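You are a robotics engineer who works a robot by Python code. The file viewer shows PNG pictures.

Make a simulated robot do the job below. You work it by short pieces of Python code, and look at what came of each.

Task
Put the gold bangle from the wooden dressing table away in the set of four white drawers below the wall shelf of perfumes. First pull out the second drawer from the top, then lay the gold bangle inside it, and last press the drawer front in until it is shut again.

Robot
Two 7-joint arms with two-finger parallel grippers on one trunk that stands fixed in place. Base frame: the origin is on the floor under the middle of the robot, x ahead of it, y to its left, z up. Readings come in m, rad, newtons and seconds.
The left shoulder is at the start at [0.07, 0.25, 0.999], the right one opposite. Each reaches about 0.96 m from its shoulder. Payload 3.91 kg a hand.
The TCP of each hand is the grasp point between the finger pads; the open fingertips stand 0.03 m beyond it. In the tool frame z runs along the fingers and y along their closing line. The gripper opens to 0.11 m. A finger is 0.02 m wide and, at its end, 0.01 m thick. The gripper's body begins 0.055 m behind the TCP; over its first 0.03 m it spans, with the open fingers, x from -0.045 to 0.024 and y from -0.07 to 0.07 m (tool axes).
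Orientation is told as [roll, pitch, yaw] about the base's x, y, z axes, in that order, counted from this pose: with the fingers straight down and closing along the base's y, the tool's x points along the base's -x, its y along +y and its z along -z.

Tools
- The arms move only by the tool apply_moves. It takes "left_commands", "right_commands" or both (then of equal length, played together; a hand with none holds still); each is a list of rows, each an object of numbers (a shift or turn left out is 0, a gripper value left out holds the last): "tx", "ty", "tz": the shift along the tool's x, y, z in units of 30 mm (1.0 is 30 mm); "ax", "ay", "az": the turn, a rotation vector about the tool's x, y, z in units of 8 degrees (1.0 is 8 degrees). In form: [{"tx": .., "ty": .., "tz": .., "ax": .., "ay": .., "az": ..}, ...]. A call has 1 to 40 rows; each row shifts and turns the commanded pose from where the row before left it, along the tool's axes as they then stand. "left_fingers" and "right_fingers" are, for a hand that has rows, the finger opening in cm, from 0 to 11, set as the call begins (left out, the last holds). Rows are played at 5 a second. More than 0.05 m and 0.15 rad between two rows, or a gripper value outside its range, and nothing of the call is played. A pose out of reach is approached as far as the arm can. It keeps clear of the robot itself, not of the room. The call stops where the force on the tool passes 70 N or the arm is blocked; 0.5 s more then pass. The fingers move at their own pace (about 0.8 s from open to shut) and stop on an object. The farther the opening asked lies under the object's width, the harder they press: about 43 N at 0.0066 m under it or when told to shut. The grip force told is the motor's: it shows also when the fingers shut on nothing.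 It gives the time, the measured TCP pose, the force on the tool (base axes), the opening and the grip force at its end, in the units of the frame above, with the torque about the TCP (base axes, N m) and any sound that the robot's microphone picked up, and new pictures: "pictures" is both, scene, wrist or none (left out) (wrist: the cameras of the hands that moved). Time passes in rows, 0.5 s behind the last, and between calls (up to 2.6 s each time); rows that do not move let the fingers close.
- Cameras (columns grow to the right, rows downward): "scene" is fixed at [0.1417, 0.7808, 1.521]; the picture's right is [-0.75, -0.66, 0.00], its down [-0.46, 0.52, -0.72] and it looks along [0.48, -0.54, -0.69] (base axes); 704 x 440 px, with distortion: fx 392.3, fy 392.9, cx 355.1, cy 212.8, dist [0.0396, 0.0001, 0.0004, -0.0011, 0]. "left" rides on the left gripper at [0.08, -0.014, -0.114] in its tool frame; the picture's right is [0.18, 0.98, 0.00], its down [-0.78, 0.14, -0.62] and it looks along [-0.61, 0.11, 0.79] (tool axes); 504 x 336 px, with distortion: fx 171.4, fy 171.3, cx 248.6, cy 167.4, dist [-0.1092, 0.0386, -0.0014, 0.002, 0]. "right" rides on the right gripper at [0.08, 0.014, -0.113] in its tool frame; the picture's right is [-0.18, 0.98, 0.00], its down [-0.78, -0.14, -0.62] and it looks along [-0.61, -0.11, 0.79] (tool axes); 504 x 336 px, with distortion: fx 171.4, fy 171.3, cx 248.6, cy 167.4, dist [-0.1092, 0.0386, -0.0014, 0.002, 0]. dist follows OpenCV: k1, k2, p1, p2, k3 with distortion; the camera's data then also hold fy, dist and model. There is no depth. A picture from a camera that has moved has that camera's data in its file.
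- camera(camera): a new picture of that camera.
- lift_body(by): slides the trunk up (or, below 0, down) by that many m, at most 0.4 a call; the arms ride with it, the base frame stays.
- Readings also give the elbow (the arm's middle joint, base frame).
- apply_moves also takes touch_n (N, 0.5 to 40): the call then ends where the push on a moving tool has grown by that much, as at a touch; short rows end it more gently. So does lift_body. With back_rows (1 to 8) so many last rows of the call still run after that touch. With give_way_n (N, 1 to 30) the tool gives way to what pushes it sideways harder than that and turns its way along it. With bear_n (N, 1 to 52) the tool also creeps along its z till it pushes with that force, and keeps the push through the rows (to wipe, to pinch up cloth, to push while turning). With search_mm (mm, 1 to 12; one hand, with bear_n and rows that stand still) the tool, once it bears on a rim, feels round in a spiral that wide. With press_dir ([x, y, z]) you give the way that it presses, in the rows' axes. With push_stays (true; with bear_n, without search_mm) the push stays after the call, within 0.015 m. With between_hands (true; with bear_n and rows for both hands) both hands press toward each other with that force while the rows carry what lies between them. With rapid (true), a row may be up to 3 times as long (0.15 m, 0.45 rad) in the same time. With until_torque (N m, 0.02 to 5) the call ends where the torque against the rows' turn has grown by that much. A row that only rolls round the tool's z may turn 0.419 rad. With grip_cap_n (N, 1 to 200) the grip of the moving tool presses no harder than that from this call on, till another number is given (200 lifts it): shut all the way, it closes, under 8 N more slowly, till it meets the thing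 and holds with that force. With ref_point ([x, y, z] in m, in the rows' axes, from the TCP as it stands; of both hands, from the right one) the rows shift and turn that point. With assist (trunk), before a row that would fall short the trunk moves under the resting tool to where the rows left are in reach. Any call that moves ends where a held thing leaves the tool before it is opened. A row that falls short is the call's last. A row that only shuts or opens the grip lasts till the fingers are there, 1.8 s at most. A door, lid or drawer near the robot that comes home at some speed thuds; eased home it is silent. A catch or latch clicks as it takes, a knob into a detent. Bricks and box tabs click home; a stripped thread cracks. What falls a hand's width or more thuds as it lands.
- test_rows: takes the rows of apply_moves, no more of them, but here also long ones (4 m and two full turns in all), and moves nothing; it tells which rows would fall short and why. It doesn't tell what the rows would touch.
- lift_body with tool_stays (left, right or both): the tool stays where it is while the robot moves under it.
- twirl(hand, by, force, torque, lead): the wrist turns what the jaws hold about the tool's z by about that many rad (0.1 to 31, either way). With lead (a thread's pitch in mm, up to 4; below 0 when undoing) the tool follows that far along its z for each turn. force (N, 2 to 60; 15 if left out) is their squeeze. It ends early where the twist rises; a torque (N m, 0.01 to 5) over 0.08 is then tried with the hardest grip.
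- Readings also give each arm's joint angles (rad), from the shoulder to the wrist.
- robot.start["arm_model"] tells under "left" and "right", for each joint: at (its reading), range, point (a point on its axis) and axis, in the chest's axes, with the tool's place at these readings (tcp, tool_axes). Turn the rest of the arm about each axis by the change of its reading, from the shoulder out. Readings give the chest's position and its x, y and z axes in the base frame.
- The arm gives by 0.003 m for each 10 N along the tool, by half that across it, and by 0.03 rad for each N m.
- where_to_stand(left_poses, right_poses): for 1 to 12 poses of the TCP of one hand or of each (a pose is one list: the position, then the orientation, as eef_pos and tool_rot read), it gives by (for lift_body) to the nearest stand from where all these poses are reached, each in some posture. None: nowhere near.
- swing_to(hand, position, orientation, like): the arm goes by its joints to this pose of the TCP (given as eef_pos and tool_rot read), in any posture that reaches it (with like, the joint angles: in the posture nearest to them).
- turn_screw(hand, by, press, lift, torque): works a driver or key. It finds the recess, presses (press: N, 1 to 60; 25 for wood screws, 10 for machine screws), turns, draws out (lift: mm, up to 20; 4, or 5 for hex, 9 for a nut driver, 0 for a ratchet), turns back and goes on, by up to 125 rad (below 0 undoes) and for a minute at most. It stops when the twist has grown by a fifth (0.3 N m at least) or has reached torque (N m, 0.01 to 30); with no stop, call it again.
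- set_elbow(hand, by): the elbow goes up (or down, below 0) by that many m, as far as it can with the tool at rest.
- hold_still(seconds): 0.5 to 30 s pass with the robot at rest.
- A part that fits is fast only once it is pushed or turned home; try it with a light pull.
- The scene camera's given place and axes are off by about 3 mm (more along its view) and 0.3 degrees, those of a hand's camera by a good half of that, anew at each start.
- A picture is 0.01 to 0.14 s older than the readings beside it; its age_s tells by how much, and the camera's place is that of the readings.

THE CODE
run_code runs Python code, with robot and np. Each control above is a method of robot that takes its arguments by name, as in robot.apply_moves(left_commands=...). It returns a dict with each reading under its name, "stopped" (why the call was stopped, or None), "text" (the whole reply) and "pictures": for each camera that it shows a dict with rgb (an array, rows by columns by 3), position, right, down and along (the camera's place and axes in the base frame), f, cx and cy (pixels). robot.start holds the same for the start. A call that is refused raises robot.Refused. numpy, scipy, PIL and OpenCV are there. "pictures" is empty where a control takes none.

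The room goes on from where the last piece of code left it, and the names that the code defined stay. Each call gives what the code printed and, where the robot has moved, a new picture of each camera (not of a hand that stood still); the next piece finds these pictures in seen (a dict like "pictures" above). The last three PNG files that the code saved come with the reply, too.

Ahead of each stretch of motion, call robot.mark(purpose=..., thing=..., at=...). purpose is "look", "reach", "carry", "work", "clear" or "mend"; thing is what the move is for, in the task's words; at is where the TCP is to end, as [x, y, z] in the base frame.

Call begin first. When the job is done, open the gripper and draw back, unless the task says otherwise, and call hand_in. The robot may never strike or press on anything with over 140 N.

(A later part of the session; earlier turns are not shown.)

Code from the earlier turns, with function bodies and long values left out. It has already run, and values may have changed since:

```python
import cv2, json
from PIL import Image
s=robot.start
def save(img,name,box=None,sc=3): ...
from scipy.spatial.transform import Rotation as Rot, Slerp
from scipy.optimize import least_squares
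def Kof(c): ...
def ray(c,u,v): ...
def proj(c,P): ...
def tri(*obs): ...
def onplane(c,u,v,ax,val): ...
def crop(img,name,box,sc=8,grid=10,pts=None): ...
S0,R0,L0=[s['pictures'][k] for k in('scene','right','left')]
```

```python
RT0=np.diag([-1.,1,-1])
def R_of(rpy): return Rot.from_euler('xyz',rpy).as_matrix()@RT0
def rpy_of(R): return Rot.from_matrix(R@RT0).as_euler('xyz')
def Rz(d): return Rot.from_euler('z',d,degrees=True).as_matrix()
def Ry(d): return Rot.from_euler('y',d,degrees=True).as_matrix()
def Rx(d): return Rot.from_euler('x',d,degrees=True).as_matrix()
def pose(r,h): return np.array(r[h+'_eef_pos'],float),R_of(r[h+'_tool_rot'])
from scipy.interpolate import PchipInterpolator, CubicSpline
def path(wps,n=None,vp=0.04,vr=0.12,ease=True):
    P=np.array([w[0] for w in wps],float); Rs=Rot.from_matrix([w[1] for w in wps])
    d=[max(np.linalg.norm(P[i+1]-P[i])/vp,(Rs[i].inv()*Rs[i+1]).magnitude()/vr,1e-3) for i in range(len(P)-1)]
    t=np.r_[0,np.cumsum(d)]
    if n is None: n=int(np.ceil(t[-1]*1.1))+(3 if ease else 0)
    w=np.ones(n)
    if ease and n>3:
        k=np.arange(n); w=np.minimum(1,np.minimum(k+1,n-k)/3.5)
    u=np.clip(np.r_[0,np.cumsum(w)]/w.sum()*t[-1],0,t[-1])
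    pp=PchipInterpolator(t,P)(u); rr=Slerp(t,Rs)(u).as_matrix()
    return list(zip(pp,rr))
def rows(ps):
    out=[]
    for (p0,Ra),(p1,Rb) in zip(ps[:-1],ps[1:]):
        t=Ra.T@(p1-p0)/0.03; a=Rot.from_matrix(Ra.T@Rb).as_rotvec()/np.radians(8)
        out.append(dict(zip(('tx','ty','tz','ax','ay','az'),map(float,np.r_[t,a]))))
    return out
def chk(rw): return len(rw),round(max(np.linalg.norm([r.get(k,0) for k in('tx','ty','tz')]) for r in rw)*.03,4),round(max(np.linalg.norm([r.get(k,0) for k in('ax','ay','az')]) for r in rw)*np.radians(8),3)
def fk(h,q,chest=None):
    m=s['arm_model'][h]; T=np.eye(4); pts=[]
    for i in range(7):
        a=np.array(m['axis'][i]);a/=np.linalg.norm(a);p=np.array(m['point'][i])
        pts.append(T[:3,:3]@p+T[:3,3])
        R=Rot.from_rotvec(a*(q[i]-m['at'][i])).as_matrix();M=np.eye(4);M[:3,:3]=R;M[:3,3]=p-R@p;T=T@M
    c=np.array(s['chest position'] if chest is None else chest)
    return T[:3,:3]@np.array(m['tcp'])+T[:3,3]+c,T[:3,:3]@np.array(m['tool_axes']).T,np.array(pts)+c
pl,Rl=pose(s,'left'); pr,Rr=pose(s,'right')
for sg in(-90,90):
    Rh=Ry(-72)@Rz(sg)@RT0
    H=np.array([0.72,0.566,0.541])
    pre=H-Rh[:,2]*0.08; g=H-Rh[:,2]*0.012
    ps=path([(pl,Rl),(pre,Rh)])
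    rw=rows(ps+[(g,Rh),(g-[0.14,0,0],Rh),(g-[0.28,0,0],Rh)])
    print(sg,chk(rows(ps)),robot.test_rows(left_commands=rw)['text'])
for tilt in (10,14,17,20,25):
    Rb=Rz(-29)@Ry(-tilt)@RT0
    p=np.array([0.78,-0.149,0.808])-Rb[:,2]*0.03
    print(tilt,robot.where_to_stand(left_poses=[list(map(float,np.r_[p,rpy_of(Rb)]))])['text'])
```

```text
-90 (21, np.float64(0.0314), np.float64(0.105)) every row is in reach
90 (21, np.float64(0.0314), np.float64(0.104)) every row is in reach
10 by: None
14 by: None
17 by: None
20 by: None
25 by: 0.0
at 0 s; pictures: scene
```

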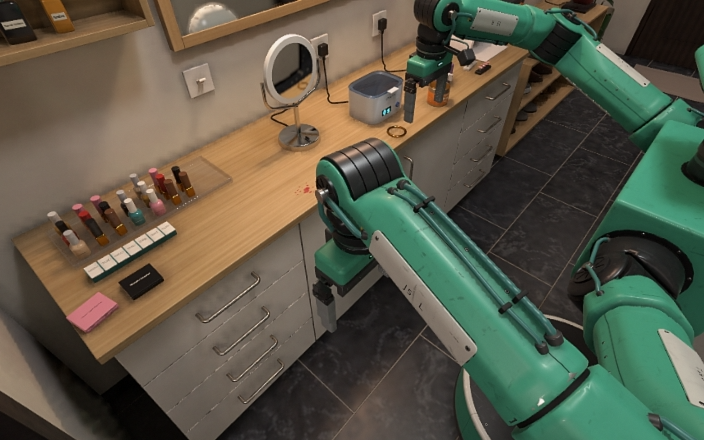

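```python
for yaw in(-15,-29,-40):
  for tilt in (18,21,23,25,28,32):
    Rb=Rz(yaw)@Ry(-tilt)@RT0
    p=np.array([0.785,-0.152,0.808])-Rb[:,2]*0.03
    pk=np.array([0.50,-0.38,1.08]);Rk=Rz(-20)@RT0
    a=rows(path([(pl,Rl),(p+[-.15,.2,0.08],Rb),(p,Rb)],n=30)); b=rows(path([(pr,Rr),(pk,Rk)],n=15))+[{'tx':0}]*15
    w=p-Rb[:,2]*0.19
    print(yaw,tilt,np.linalg.norm(w-[.07,.25,1.0]).round(3),robot.where_to_stand(left_poses=[list(map(float,np.r_[p,rpy_of(Rb)]))])['text'],'|',robot.test_rows(left_commands=a,right_commands=b)['text'])
```

```text
-15 18 0.755 by: None | left hand would fall short: row 19, 20, 21, 22, 23, 24, 25, 26, 27, 28, 29, 30 (row 19: joint 1, 2 at its end (1 is at the shoulder); short by 0.032 m and 0.017 rad; another posture of the arm reaches the last pose; with assist the robot looks for a place from which the rows are in reach)
-15 21 0.744 by: None | left hand would fall short: row 19, 20, 21, 22, 23, 24, 25, 26, 27, 28, 29, 30 (row 19: joint 1, 2 at its end (1 is at the shoulder); short by 0.025 m and 0.017 rad; another posture of the arm reaches the last pose; with assist the robot looks for a place from which the rows are in reach)
-15 23 0.737 by: None | left hand would fall short: row 19, 20, 21, 22, 23, 24, 25, 26, 27, 28, 29, 30 (row 19: joint 1, 2 at its end (1 is at the shoulder); short by 0.021 m and 0.017 rad; another posture of the arm reaches the last pose; with assist the robot looks for a place from which the rows are in reach)
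-15 25 0.731 by: 0.0 | left hand would fall short: row 19, 20, 21, 22, 23, 24, 25, 26, 27, 28, 29, 30 (row 19: joint 1, 2 at its end (1 is at the shoulder); short by 0.017 m and 0.017 rad; another posture of the arm reaches the last pose; with assist the robot looks for a place from which the rows are in reach)
-15 28 0.721 by: 0.0 | left hand would fall short: row 19, 20, 21, 22, 23, 24, 25, 26, 27, 28, 29, 30 (row 19: joint 1, 2 at its end (1 is at the shoulder); short by 0.011 m and 0.017 rad; another posture of the arm reaches the last pose; with assist the robot looks for a place from which the rows are in reach)
-15 32 0.708 by: 0.0 | left hand would fall short: row 19, 20, 21, 22, 23, 24, 25, 26, 27, 28, 29, 30 (row 19: joint 1, 2 at its end (1 is at the shoulder); short by 0.004 m and 0.0 rad; another posture of the arm reaches the last pose; with assist the robot looks for a place from which the rows are in reach)
-29 18 0.752 by: None | left hand would fall short: row 19, 20, 21, 22, 23, 24, 25, 26, 27, 28, 29, 30 (row 19: joint 1, 2 at its end (1 is at the shoulder); short by 0.02 m and 0.017 rad; another posture of the arm reaches the last pose; with assist the robot looks for a place from which the rows are in reach)
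-29 21 0.742 by: None | left hand would fall short: row 19, 20, 21, 22, 23, 24, 25, 26, 27, 28, 29, 30 (row 19: joint 1, 2 at its end (1 is at the shoulder); short by 0.012 m and 0.017 rad; another posture of the arm reaches the last pose; with assist the robot looks for a place from which the rows are in reach)
-29 23 0.734 by: None | left hand would fall short: row 19, 20, 21, 22, 23, 24, 25, 26, 27, 28, 29, 30 (row 19: joint 1, 2 at its end (1 is at the shoulder); short by 0.006 m and 0.0 rad; another posture of the arm reaches the last pose; with assist the robot looks for a place from which the rows are in reach)
-29 25 0.727 by: 0.0 | left hand would fall short: row 20, 21, 22, 23, 24, 25, 26, 27, 28, 29, 30 (row 20: joint 1, 2 at its end (1 is at the shoulder); short by 0.031 m and 0.035 rad; another posture of the arm reaches the last pose; with assist the robot looks for a place from which the rows are in reach)
-29 28 0.717 by: 0.0 | left hand would fall short: row 20, 21, 22, 23, 24, 25, 26, 27, 28, 29, 30 (row 20: joint 1, 2 at its end (1 is at the shoulder); short by 0.022 m and 0.017 rad; another posture of the arm reaches the last pose; with assist the robot looks for a place from which the rows are in reach)
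-29 32 0.704 by: 0.0 | left hand would fall short: row 20, 21, 22, 23, 24, 25, 26, 27, 28, 29, 30 (row 20: joint 1, 2 at its end (1 is at the shoulder); short by 0.011 m and 0.017 rad; another posture of the arm reaches the last pose; with assist the robot looks for a place from which the rows are in reach)
-40 18 0.754 by: None | left hand would fall short: row 19, 20, 21, 22, 23, 24, 25, 26, 27, 28, 29, 30 (row 19: joint 1, 2 at its end (1 is at the shoulder); short by 0.014 m and 0.017 rad; another posture of the arm reaches the last pose; with assist the robot looks for a place from which the rows are in reach)
-40 21 0.743 by: None | left hand would fall short: row 19, 20, 21, 22, 23, 24, 25, 26, 27, 28, 29, 30 (row 19: joint 1, 2 at its end (1 is at the shoulder); short by 0.004 m and 0.0 rad; another posture of the arm reaches the last pose; with assist the robot looks for a place from which the rows are in reach)
-40 23 0.736 by: None | left hand would fall short: row 20, 21, 22, 23, 24, 25, 26, 27, 28, 29, 30 (row 20: joint 1, 2 at its end (1 is at the shoulder); short by 0.027 m and 0.035 rad; another posture of the arm reaches the last pose; with assist the robot looks for a place from which the rows are in reach)
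-40 25 0.729 by: 0.0 | left hand would fall short: row 20, 21, 22, 23, 24, 25, 26, 27, 28, 29, 30 (row 20: joint 1, 2 at its end (1 is at the shoulder); short by 0.021 m and 0.035 rad; another posture of the arm reaches the last pose; with assist the robot looks for a place from which the rows are in reach)
-40 28 0.719 by: 0.0 | left hand would fall short: row 20, 21, 22, 23, 24, 25, 26, 27, 28, 29, 30 (row 20: joint 1, 2 at its end (1 is at the shoulder); short by 0.011 m and 0.017 rad; another posture of the arm reaches the last pose; with assist the robot looks for a place from which the rows are in reach)
-40 32 0.706 by: 0.0 | left hand would fall short: row 21, 22, 23, 24, 25, 26, 27, 28, 29, 30 (row 21: joint 1, 2 at its end (1 is at the shoulder); short by 0.029 m and 0.0 rad; another posture of the arm reaches the last pose; with assist the robot looks for a place from which the rows are in reach)
at 0 s; pictures: scene
```

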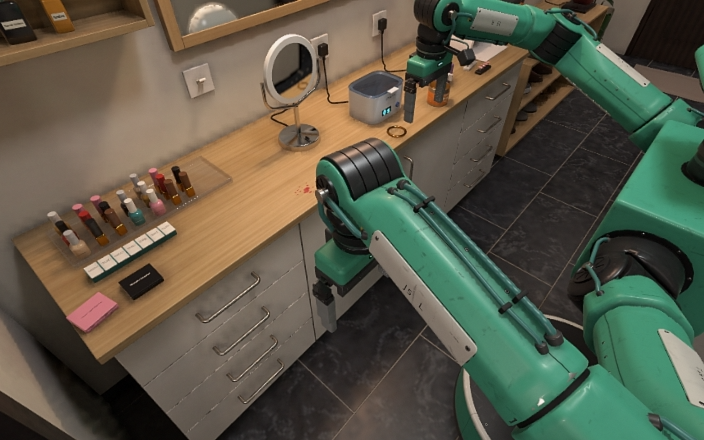

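```python
def ik(h,p,R,q0,wq=0.01,chest=None,elb=None):
    rg=np.array(s['arm_model'][h]['range'])
    def f(q):
        a,B,pts=fk(h,q,chest)
        r=np.r_[(a-p)*10,Rot.from_matrix(B.T@R).as_rotvec()*2,wq*(q-q0)]
        if elb is not None: r=np.r_[r,0.2*(pts[3]-elb)]
        return r
    o=least_squares(f,np.clip(q0,rg[:,0]+1e-3,rg[:,1]-1e-3),bounds=(rg[:,0],rg[:,1]))
    return o.x,np.linalg.norm(o.fun[:6])
q0=np.array(s['left_joint angles'])
np.set_printoptions(precision=3,suppress=True,linewidth=160)
rng=np.random.default_rng(0)
rg=np.array(s['arm_model']['left']['range'])
for sg in(-90,90):
    Rh=Ry(-72)@Rz(sg)@RT0; pre=H-Rh[:,2]*0.08; g=H-Rh[:,2]*0.012
    q=q0.copy()
    print('roll',sg)
    for i,(p,R) in enumerate(path([(pl,Rl),(pre,Rh)])+[(g,Rh),(g-[0.1,0,0],Rh),(g-[0.2,0,0],Rh),(g-[0.3,0,0],Rh)]):
        q,e=ik('left',p,R,q)
        if i%3==0 or i>20: print(i,q,round(e,3),fk('left',q)[2][3])
Rb=Rz(-29)@Ry(-25)@RT0;p=np.array([0.785,-0.152,0.808])-Rb[:,2]*0.03
for k in range(25):
    q,e=ik('left',p,Rb,rng.uniform(rg[:,0],rg[:,1]),wq=0.002)
    if e<0.01: print(q,fk('left',q)[2][3])
```

```text
roll -90
0 [ 0.471  2.08  -0.146  1.906  2.132 -1.749  0.228] 0.0 [-0.001  0.6    1.181]
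3 [ 0.481  2.012 -0.204  1.993  1.951 -1.617  0.166] 0.0 [0.009 0.613 1.158]
6 [ 0.477  1.916 -0.36   2.107  1.607 -1.351  0.082] 0.0 [0.027 0.628 1.124]
9 [ 0.409  1.812 -0.515  2.146  1.191 -1.079  0.057] 0.0 [0.051 0.64  1.087]
12 [ 0.321  1.653 -0.638  2.078  0.706 -0.854  0.067] 0.0 [0.078 0.649 1.026]
15 [ 0.238  1.447 -0.696  1.891  0.213 -0.623  0.081] 0.0 [0.099 0.645 0.944]
18 [ 0.136  1.16  -0.577  1.58  -0.303 -0.313  0.084] 0.0 [0.11  0.612 0.835]
21 [ 0.1    0.898 -0.348  1.337 -0.58  -0.025 -0.043] 0.0 [0.114 0.559 0.749]
22 [ 0.332  0.776 -0.443  1.066 -0.623  0.072 -0.078] 0.0 [0.183 0.524 0.731]
23 [-0.036  0.841 -0.204  1.374 -0.625  0.014 -0.085] 0.0 [0.08  0.546 0.73 ]
24 [-0.39   0.787  0.079  1.586 -0.65   0.046 -0.129] 0.0 [-0.018  0.535  0.733]
25 [-0.666  0.649  0.316  1.726 -0.669  0.155 -0.199] 0.0 [-0.109  0.497  0.741]
roll 90
0 [ 0.471  2.08  -0.146  1.906  2.132 -1.749  0.228] 0.0 [-0.001  0.6    1.181]
3 [ 0.525  2.008 -0.273  1.927  2.094 -1.588  0.344] 0.0 [0.003 0.614 1.152]
6 [ 0.595  1.936 -0.536  1.949  2.041 -1.229  0.495] 0.0 [0.009 0.627 1.121]
9 [ 0.582  1.859 -0.748  1.935  1.992 -0.826  0.627] 0.0 [0.026 0.637 1.093]
12 [ 0.51   1.726 -0.876  1.868  1.911 -0.437  0.785] 0.0 [0.058 0.647 1.048]
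15 [ 0.437  1.526 -0.94   1.733  1.568 -0.107  1.195] 0.0 [0.095 0.649 0.975]
18 [ 0.015  1.07  -0.32   1.512  0.979 -0.118  1.571] 0.0 [0.092 0.598 0.803]
21 [ 0.081  0.86  -0.279  1.338  0.922 -0.036  1.543] 0.0 [0.111 0.55  0.738]
22 [ 0.27   0.569 -0.021  1.067  1.557 -0.285  0.517] 0.0 [0.18  0.466 0.681]
23 [-0.052  0.623  0.092  1.374  1.474 -0.245  0.688] 0.0 [0.074 0.486 0.676]
24 [-0.341  0.577  0.276  1.587  1.591 -0.264  0.564] 0.0 [-0.022  0.473  0.681]
25 [-0.551  0.417  0.495  1.727  1.751 -0.396  0.323] 0.0 [-0.104  0.421  0.682]
[ 1.864 -0.246 -2.302  0.779  2.222 -0.866  0.359] [0.441 0.138 1.099]
[ 1.482 -0.15  -1.335  0.779 -1.98   1.28  -2.726] [0.461 0.171 0.971]
[ 1.595 -0.139 -1.606  0.779 -1.708  1.163 -2.691] [0.463 0.175 1.01 ]
[ 1.794 -0.196 -2.101  0.779 -1.169  0.945 -2.725] [0.451 0.155 1.077]
[ 1.244 -0.301 -0.662  0.779  0.481 -1.5    0.209] [0.433 0.12  0.894]
[ 1.303 -0.241 -0.858  0.779  0.683 -1.451  0.284] [0.444 0.14  0.912]
[ 1.338 -0.215 -0.96   0.779  0.787 -1.42   0.319] [0.449 0.149 0.923]
[ 1.182 -0.401 -0.387  0.779  0.194 -1.542  0.091] [0.415 0.087 0.879]
[ 1.721 -0.163 -1.912  0.779 -1.385  1.027 -2.695] [0.458 0.166 1.053]
[ 1.273 -0.269 -0.764  0.779 -2.555  1.476 -2.893] [0.439 0.131 0.903]
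[ 1.182 -0.401 -0.387  0.779  0.195 -1.542  0.091] [0.415 0.087 0.879]
at 0 s; pictures: none, as the robot has not moved
```

```python
def camat(h,p,R):
    c0=s['pictures'][h]; p0,Ra=pose(s,h); D=R@Ra.T
    c=dict(c0); c['position']=p+D@(c0['position']-p0)
    for k in('right','down','along'): c[k]=D@c0[k]
    return c
B=np.array([0.781,-0.15,0.81])
Rh=Ry(-65)@Rz(-90)@RT0; pre=H-Rh[:,2]*0.085; g=H+Rh[:,2]*(-0.015)
for pk,yaw in [((0.5,-0.38,1.08),-20),((0.52,-0.36,1.08),-25),((0.55,-0.36,1.08),-30),((0.55,-0.40,1.08),-25),((0.55,-0.40,1.08),-10)]:
    print(pk,yaw,proj(camat('right',np.array(pk),Rz(yaw)@RT0),[B,B+[0,-.035,0],B+[.035,0,0]]).ravel())
pk=np.array([0.55,-0.40,1.08]);Rk=Rz(-25)@RT0
a=rows(path([(pl,Rl),(pre,Rh)])); b=rows(path([(pr,Rr),(pk,Rk)],n=len(a)))
print(chk(a),chk(b),robot.test_rows(left_commands=a,right_commands=b)['text'])
# whole chain, coarse
Rb=Rz(-29)@Ry(-25)@RT0;pb=np.array([0.785,-0.152,0.808])-Rb[:,2]*0.03
o=g-[0.28,0,0]
ch=path([(pl,Rl),(pre,Rh)],n=8,ease=False)+[(g,Rh),(o,Rh),(o-Rh[:,2]*.05,Rh)]+path([(o-Rh[:,2]*.05,Rh),(np.array([.55,.25,.9]),Rz(-15)@Ry(-30)@RT0),(pb+[-.04,.02,.08],Rb),(pb,Rb)],n=20,ease=False)[1:]
aa=rows(ch); bb=rows(path([(pr,Rr),(pk,Rk)],n=8,ease=False)); bb+=[{'tx':0}]*(len(aa)-8)
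print(robot.test_rows(left_commands=aa,right_commands=bb)['text'])
```

```text
(0.5, -0.38, 1.08) -20 [377.756 140.057 364.444 145.69  378.842 149.8  ]
(0.52, -0.36, 1.08) -25 [377.138 127.744 363.393 134.773 379.559 137.936]
(0.55, -0.36, 1.08) -30 [381.593 107.414 367.007 116.421 385.369 118.509]
(0.55, -0.4, 1.08) -25 [392.039 109.261 376.923 117.206 394.01  120.881]
(0.55, -0.4, 1.08) -10 [368.164 141.039 354.83  144.873 367.402 151.537]
(21, np.float64(0.0309), np.float64(0.101)) (21, np.float64(0.0248), np.float64(0.024)) every row is in reach
left hand would fall short: row 25, 26, 27, 28, 29, 30, 31 (row 25: joint 1, 2 at its end (1 is at the shoulder); short by 0.049 m and 0.035 rad; another posture of the arm reaches the last pose; with assist the robot looks for a place from which the rows are in reach)
at 0 s; pictures: scene
```

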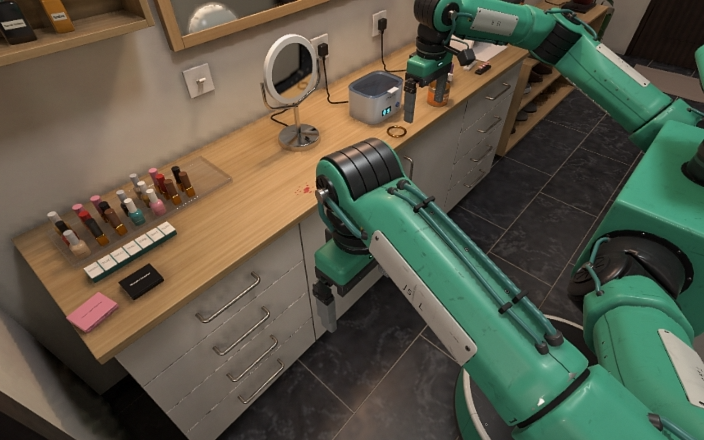

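```python
robot.mark(purpose='reach',thing='handle of the second drawer from the top',at=list(map(float,g)))
r=robot.apply_moves(left_commands=a,right_commands=b,left_fingers=3.6)
print(r['text']); print(pre,rpy_of(Rh))
```

```text
time: 5.3
left_eef_pos: [0.6425, 0.5667, 0.5784]
left_tool_rot: [1.136, -0.003, -1.569]
left_force: [-0.4, 0.6, 0.1]
left_ft_torque: [0.04, -0.02, 0.02]
left_finger_gap: 0.0363
left_finger_force: 0.0
left_joint angles: [0.218, 1.075, -0.602, 1.415, -0.091, -0.138, -0.312]
left_elbow: [0.1292, 0.596, 0.8054]
right_eef_pos: [0.549, -0.4022, 1.0813]
right_tool_rot: [0.003, 0.004, -0.433]
right_force: [-0.2, 0.1, 0.6]
right_ft_torque: [0.02, 0.0, -0.01]
right_finger_gap: 0.1101
right_finger_force: 0.0
right_joint angles: [2.225, 1.023, -1.761, 1.59, -1.215, 1.929, -2.107]
right_elbow: [0.2545, -0.5815, 1.1336]
left joints allow a turn about the tool's z of: [4.014, -6.283]
right joints allow a turn about the tool's z of: [5.236, -0.873]
trunk travel left (down, up): [-0.434, 0.506]
chest position: [0.0027, 0.0001, 0.9997]
chest axes: [[1.0, 0.0, -0.0029], [0.0, 1.0, -0.0003], [0.0029, 0.0003, 1.0]]
[0.643 0.566 0.577] [ 1.134 -0.    -1.571]
at 5 s; pictures: scene, right, left
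```

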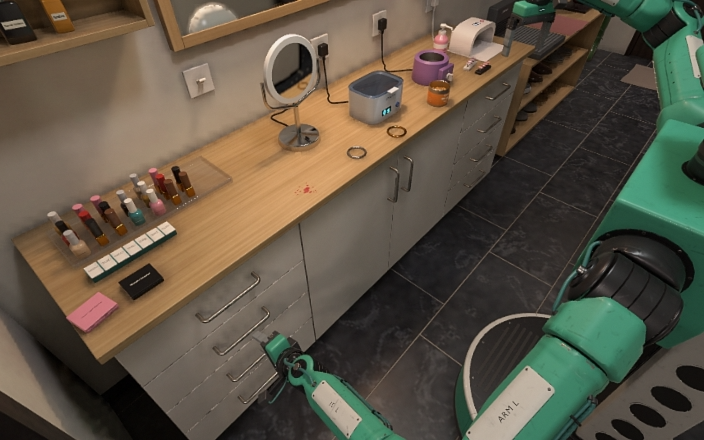

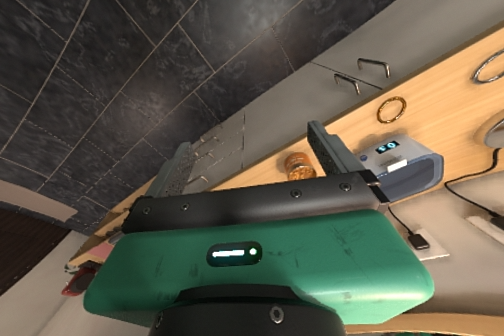

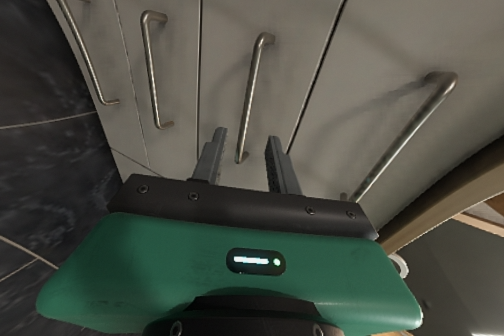

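```python
S1,R1,L1=[seen[k] for k in('scene','right','left')]
pts=proj(L1,[[0.754,0.486,0.541],[0.754,0.646,0.541]]+[[0.72,y,0.541] for y in np.linspace(.486,.646,9)])
crop(L1,'a.png',(190,15,320,185),7,pts=pts)
crop(S1,'b.png',(335,110,425,175),12)
crop(R1,'c.png',(340,45,504,200),7)
```

```text
at 5 s; pictures: a.png, b.png, c.png
```

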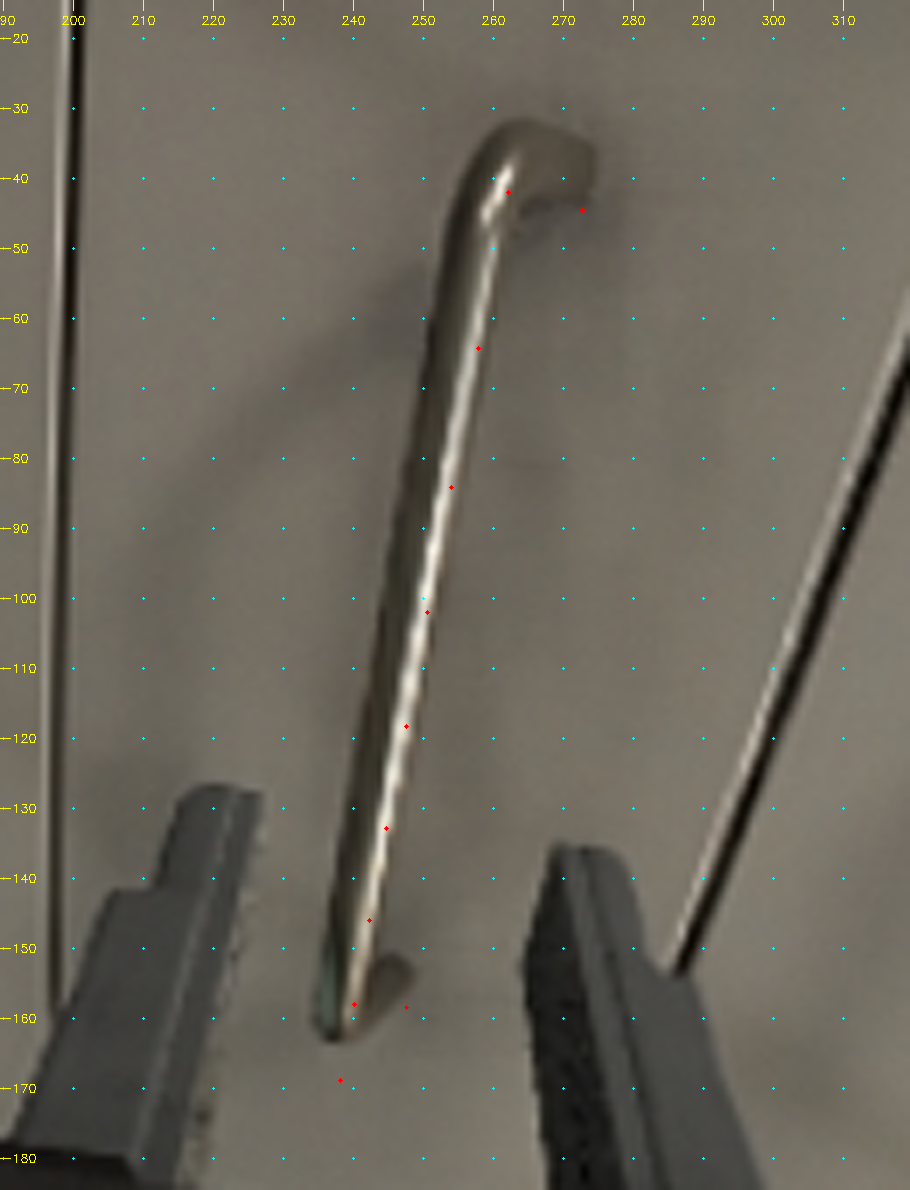

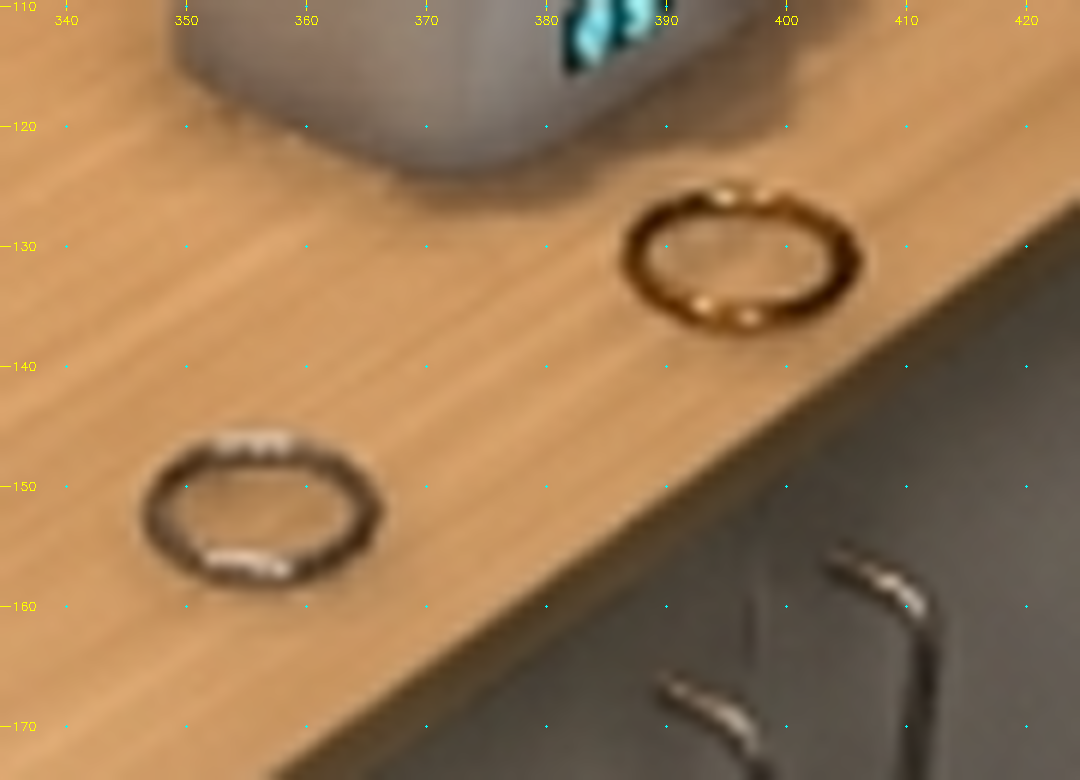

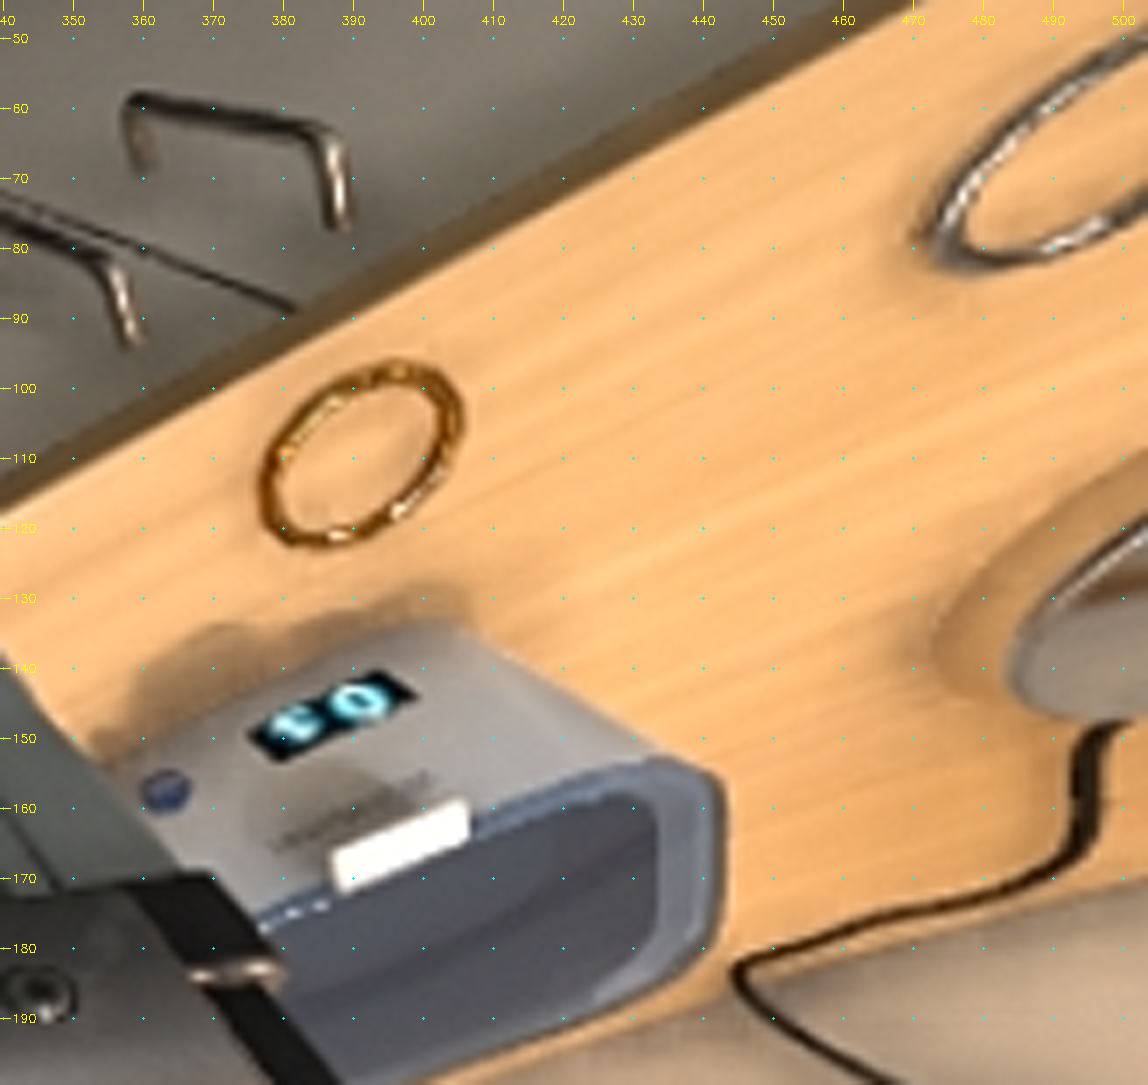

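```python
crop(L1,'a.png',(70,0,210,140),8)
crop(L1,'b.png',(330,55,480,215),7)
crop(R0,'c.png',(180,110,240,160),14)
print('h2 R',tri((S0,262.3,307),(R0,368,100),(L0,222.6,161.5),(L1,246,153.5)))
print('h2 L',tri((S0,213.5,347),(R0,411,93.5),(L0,256.3,166.3),(L1,270.5,38.7)))
for x in(0.75,0.755,0.76,0.765): print(onplane(L1,246,153.5,0,x),onplane(L1,270.5,38.7,0,x))
p,R=pose(r,'left')
print(proj(L1,[p+R@np.array([0.01,y,0.03]) for y in(-.018,.018)]))
```

```text
h2 R (array([0.757, 0.487, 0.536]), [0.002, 0.0037, 0.0032, 0.0036])
h2 L (array([0.757, 0.648, 0.537]), [0.0021, 0.0024, 0.0034, 0.0032])
[0.75  0.496 0.538] [0.75  0.651 0.538]
[0.755 0.493 0.536] [0.755 0.651 0.537]
[0.76  0.49  0.534] [0.76  0.651 0.535]
[0.765 0.486 0.533] [0.765 0.651 0.533]
[[231.079 127.638]
 [269.634 133.905]]
at 5 s; pictures: a.png, b.png, c.png
```

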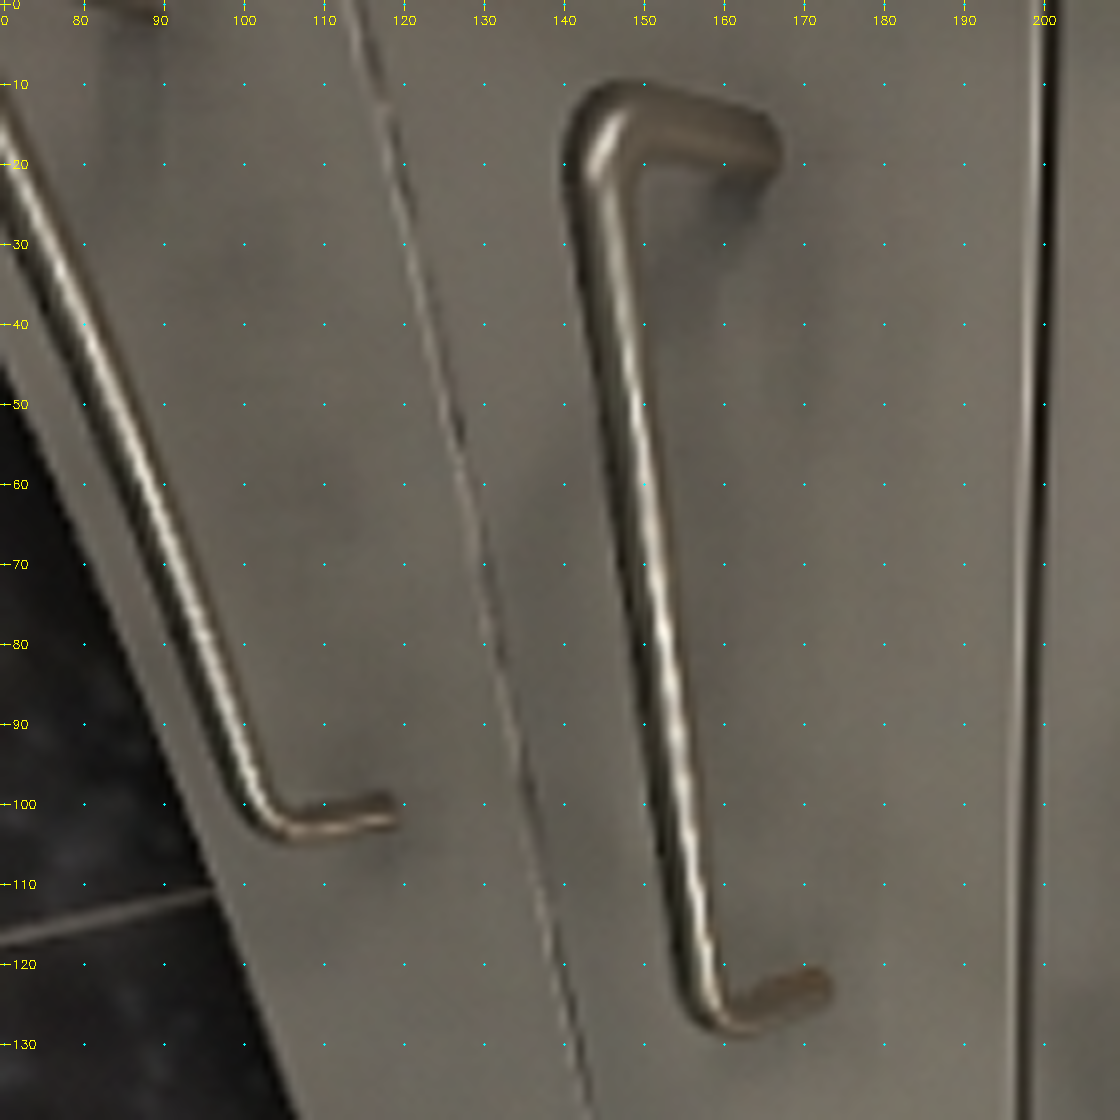

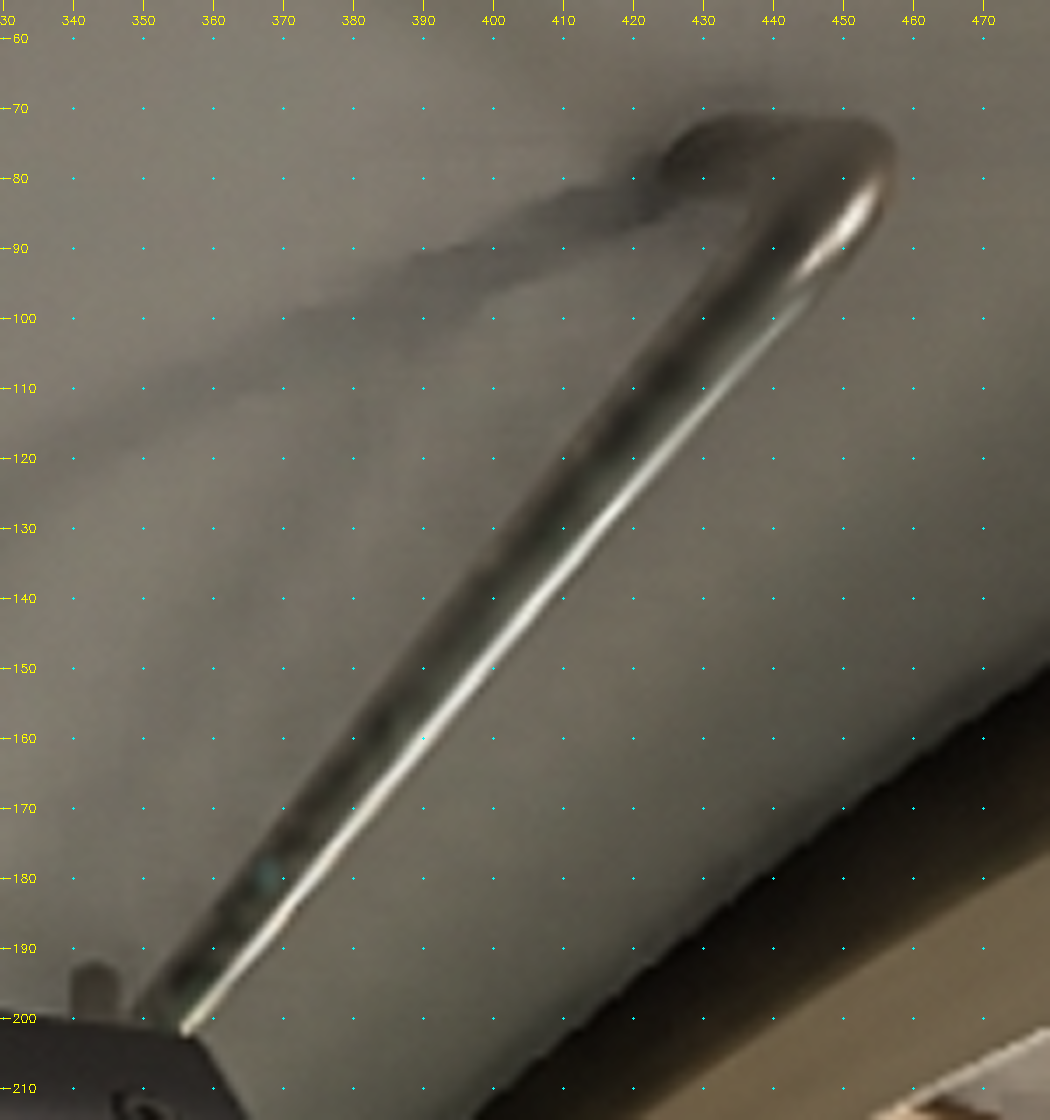

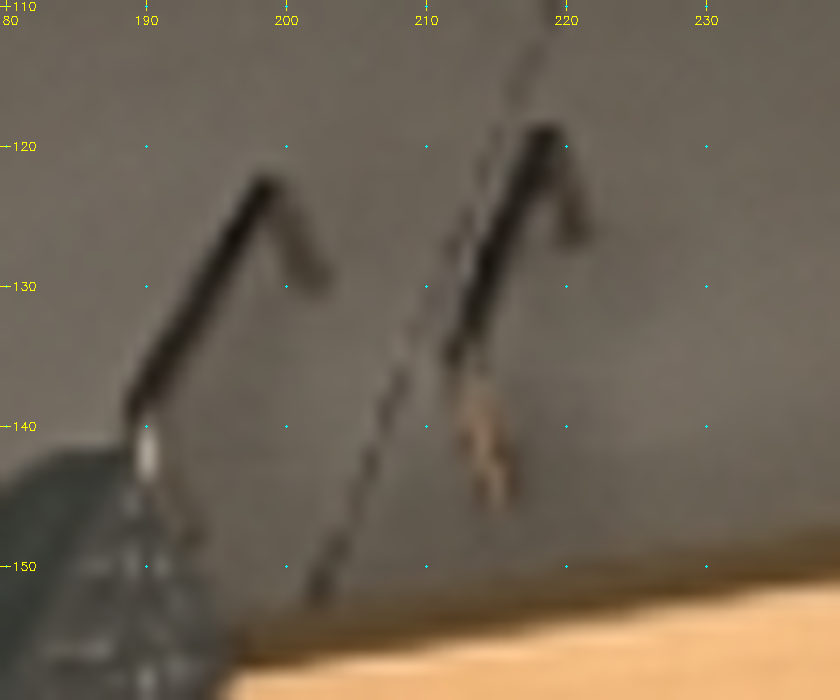

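```python
CAM={'S':(S0,'s'),'R0':(R0,'r'),'R1':(R1,'r'),'L0':(L0,'l'),'L1':(L1,'l')}
OBS={
'h1R':{'S':(251.9,272.2),'R0':(396.8,115.6),'L1':(343,195)},
'h1L':{'S':(196.5,314.2),'R0':(454.5,106.2),'L1':(431.5,76.7)},
'h2R':{'S':(262.4,307.1),'R0':(368,99.8),'L0':(222.6,161.3),'L1':(246,153.3)},
'h2L':{'S':(213.6,347.1),'R0':(411,93.3),'L0':(256.3,166.1),'L1':(270.3,39)},
'h3R':{'S':(270.8,335.6),'R0':(348.4,89.3),'L0':(226,143.3),'L1':(171.3,122.7)},
'h3L':{'S':(227,374),'R0':(383.8,83.3),'L0':(255.5,147.8),'L1':(163.5,17.7)},
'h4R':{'S':(277.5,359),'R0':(334.5,81.3),'L1':(117.3,100.8)},
'h4L':{'S':(238.2,396),'R0':(364.6,77.5),'L0':(254.5,134)},
'gold':{'S':(396.3,131.1),'L0':(21.7,186.8),'R1':(390.9,109.6)},
'silver':{'S':(356.4,152),'R0':(253,170.6),'L0':(84.3,197.3)},
'disp':{'S':(386,110.7),'L0':(11,207.3),'R1':(387,146.8)},
'dLtop':{'S':(389.7,166.3),'R0':(215.1,145.6),'R1':(388,76.8),'L0':(67.7,164.6)},
'dRtop':{'S':(404,156),'R0':(193.3,148.3),'R1':(358.4,93.5),'L0':(43,161.8)},
'dLbot':{'R0':(220.6,126.8),'R1':(360.4,68.3)},
}
def adj(c,e):
    R=np.array([c['right'],c['down'],c['along']]).T
    R2=R@Rot.from_rotvec(e[3:]).as_matrix()
    d=dict(c); d['position']=c['position']+R@e[:3]; d['right'],d['down'],d['along']=R2.T
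    return d
def BA():
    names=list(OBS); X0=np.array([tri(*[(CAM[k][0],*uv) for k,uv in OBS[n].items()])[0] for n in names])
    def f(x):
        E=dict(zip('srl',x[:18].reshape(3,6))); X=x[18:].reshape(-1,3)
        C={k:adj(c,E[t]) for k,(c,t) in CAM.items()}
        res=[(proj(C[k],X[i])[0]-uv)/0.5 for i,n in enumerate(names) for k,uv in OBS[n].items()]
        res+=[E['s']/np.r_[.003,.003,.005,[.005]*3],E['r']/np.r_[[.002]*3,[.0035]*3],E['l']/np.r_[[.002]*3,[.0035]*3]]
        return np.concatenate(res)
    o=least_squares(f,np.r_[np.zeros(18),X0.ravel()],loss='soft_l1',x_scale=0.003)
    print('rms',np.sqrt(np.mean(o.fun**2)))
    return dict(zip('srl',o.x[:18].reshape(3,6))),dict(zip(names,o.x[18:].reshape(-1,3)))
np.set_printoptions(precision=4)
E,X=BA(); print(E)
for k,v in X.items(): print(k,v)
La,Sa,Ra=adj(L1,E['l']),adj(S0,E['s']),adj(R0,E['r'])
for x in(0.72,0.725,0.73): print(onplane(La,248.3,100,0,x),onplane(La,255.2,60,0,x),onplane(Sa,245,334.7,0,x),onplane(Ra,392,87.8,0,x))
```

```text
rms 0.4315751690063228
{'s': array([-0.0006, -0.0002,  0.0041, -0.0031, -0.0015,  0.0006]), 'r': array([ 0.    ,  0.0006, -0.0007, -0.0042, -0.0001,  0.0026]), 'l': array([ 0.0009,  0.0011,  0.0006, -0.0024,  0.0035, -0.0018])}
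h1R [0.7577 0.489  0.6991]
h1L [0.7578 0.65   0.6991]
h2R [0.7583 0.4896 0.5371]
h2L [0.7583 0.6494 0.5371]
h3R [0.7583 0.489  0.3749]
h3L [0.7569 0.6497 0.3764]
h4R [0.7572 0.4893 0.2149]
h4L [0.7592 0.6499 0.2138]
gold [ 0.7856 -0.1504  0.8056]
silver [0.8072 0.0248 0.8059]
disp [ 0.8614 -0.1896  0.8363]
dLtop [ 0.7599 -0.0912  0.706 ]
dRtop [ 0.7584 -0.1704  0.7061]
dLbot [ 0.757  -0.0912  0.5686]
[0.72   0.5861 0.5396] [0.72   0.6278 0.5389] [0.72   0.5758 0.5451] [0.72   0.5586 0.5532]
[0.725  0.5846 0.5376] [0.725  0.6274 0.5369] [0.725  0.574  0.5367] [0.725  0.5694 0.539 ]
[0.73   0.583  0.5356] [0.73   0.6269 0.5349] [0.73   0.5722 0.5282] [0.73   0.5803 0.5248]
at 5 s; pictures: none, as the robot has not moved
```

```python
def short(r,h='left'):
    print('stopped',r['stopped']); print('\n'.join(l for l in r['text'].split('\n') if not l.startswith(('right','chest axes','trunk'))))
H=np.array([0.725,0.5695,0.5372]); g=H-Rh[:,2]*0.014
robot.mark(purpose='reach',thing='handle of the second drawer from the top',at=list(map(float,g)))
a=rows(path([pose(r,'left'),(g,Rh)],n=7))
r=robot.apply_moves(left_commands=a); short(r); print(g)
if r['stopped'] is None and np.linalg.norm(r['left_force'])<6:
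    r=robot.apply_moves(left_commands=[{'tx':0}],left_fingers=0); short(r)
```

```text
stopped None
time: 7.1
left_eef_pos: [0.7113, 0.5693, 0.5439]
left_tool_rot: [1.13, 0.002, -1.573]
left_force: [-0.1, -0.5, 0.0]
left_ft_torque: [-0.02, 0.04, 0.0]
left_finger_gap: 0.0363
left_finger_force: 0.0
left_joint angles: [0.506, 0.929, -0.836, 1.098, -0.061, -0.033, -0.356]
left_elbow: [0.203, 0.5647, 0.7879]
left joints allow a turn about the tool's z of: [4.363, -6.283]
chest position: [0.0032, -0.0, 0.9997]
[0.7123 0.5695 0.5431]
stopped None
time: 8.1
left_eef_pos: [0.7122, 0.5685, 0.5433]
left_tool_rot: [1.136, 0.001, -1.57]
left_force: [2.2, 0.5, 2.0]
left_mean force: [1.09, -0.07, 0.63]
left_ft_torque: [-0.11, 0.1, 0.1]
left_finger_gap: 0.0097
left_finger_force: 42.9
left_joint angles: [0.504, 0.925, -0.829, 1.094, -0.063, -0.031, -0.358]
left_elbow: [0.2042, 0.5599, 0.7848]
left joints allow a turn about the tool's z of: [4.363, -6.283]
chest position: [0.0032, -0.0001, 0.9997]
at 8 s; pictures: scene, left
```

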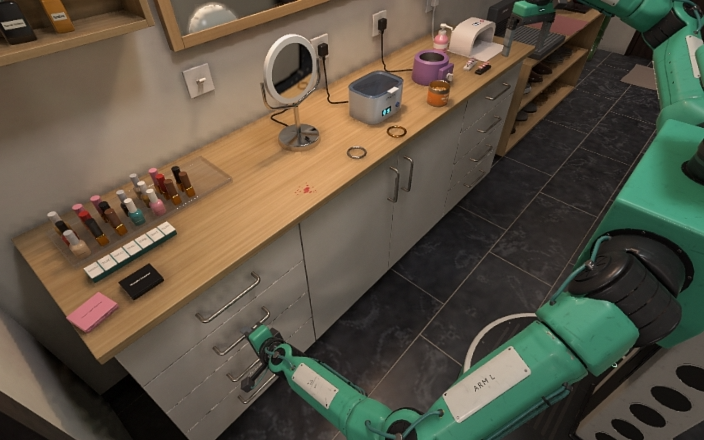

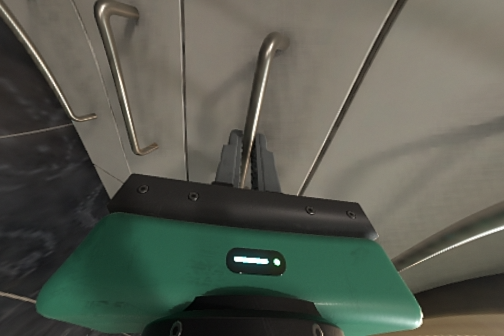

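```python
print('back of table',onplane(Sa,13,239.5,2,0.802))
p,R=pose(r,'left'); g0=p.copy()
o=p-[0.20,0,0]
robot.mark(purpose='work',thing='second drawer from the top',at=list(map(float,o)))
a=rows(path([(p,R),(o,R)],n=18))
r=robot.apply_moves(left_commands=a,give_way_n=10); short(r)
```

```text
back of table [1.185  0.8347 0.802 ]
stopped None
time: 12.2
left_eef_pos: [0.5123, 0.5691, 0.5441]
left_tool_rot: [1.137, 0.002, -1.568]
left_force: [1.9, -0.1, -0.6]
left_ft_torque: [-0.14, -0.13, 0.16]
left_finger_gap: 0.0097
left_finger_force: 43.3
left_joint angles: [-0.391, 0.963, -0.051, 1.623, -0.246, -0.08, -0.361]
left_elbow: [0.0005, 0.5778, 0.781]
left joints allow a turn about the tool's z of: [4.014, -6.283]
chest position: [0.0023, 0.0001, 0.9998]
at 12 s; pictures: scene, left
```

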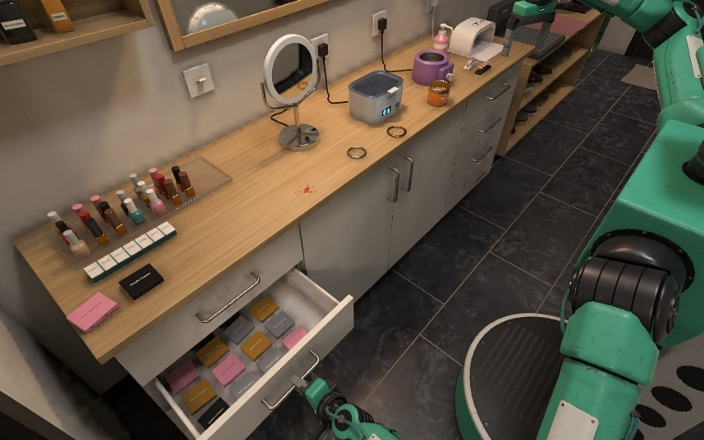

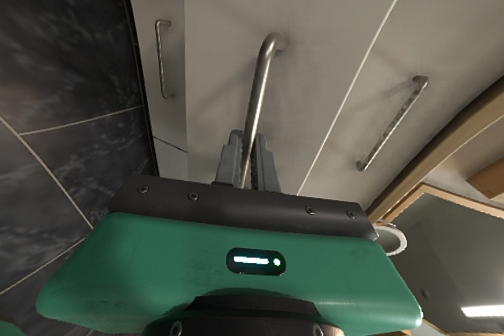

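```python
S2=adj(seen['scene'],E['s'])
crop(S2,'a.png',(140,255,365,440),6)
def ortho(c,z,xr,yr,name,res=0.0005):
    xs=np.arange(xr[1],xr[0],-res); ys=np.arange(yr[1],yr[0],-res)
    XX,YY=np.meshgrid(xs,ys,indexing='ij')
    uv=proj(c,np.c_[XX.ravel(),YY.ravel(),np.full(XX.size,z)]).reshape(*XX.shape,2).astype(np.float32)
    im=cv2.remap(np.ascontiguousarray(c['rgb']),uv[...,0],uv[...,1],cv2.INTER_CUBIC)
    st=0.05 if xr[1]-xr[0]>0.2 else 0.01
    for x in np.arange(np.ceil(xr[0]/st)*st,xr[1],st):
        i=int(round((xr[1]-x)/res)); cv2.putText(im,'%.2f'%x,(2,i+4),0,.4,(255,255,0),1)
        for y in np.arange(np.ceil(yr[0]/st)*st,yr[1],st):
            j=int(round((yr[1]-y)/res)); cv2.circle(im,(j,i),2,(0,255,255),-1); cv2.putText(im,'%.2f'%y,(j-14,12),0,.4,(255,255,0),1)
    Image.fromarray(im).save(name)
ortho(S2,0.47,(0.55,0.9),(0.28,0.85),'b.png')
```

```text
at 12 s; pictures: a.png, b.png
```

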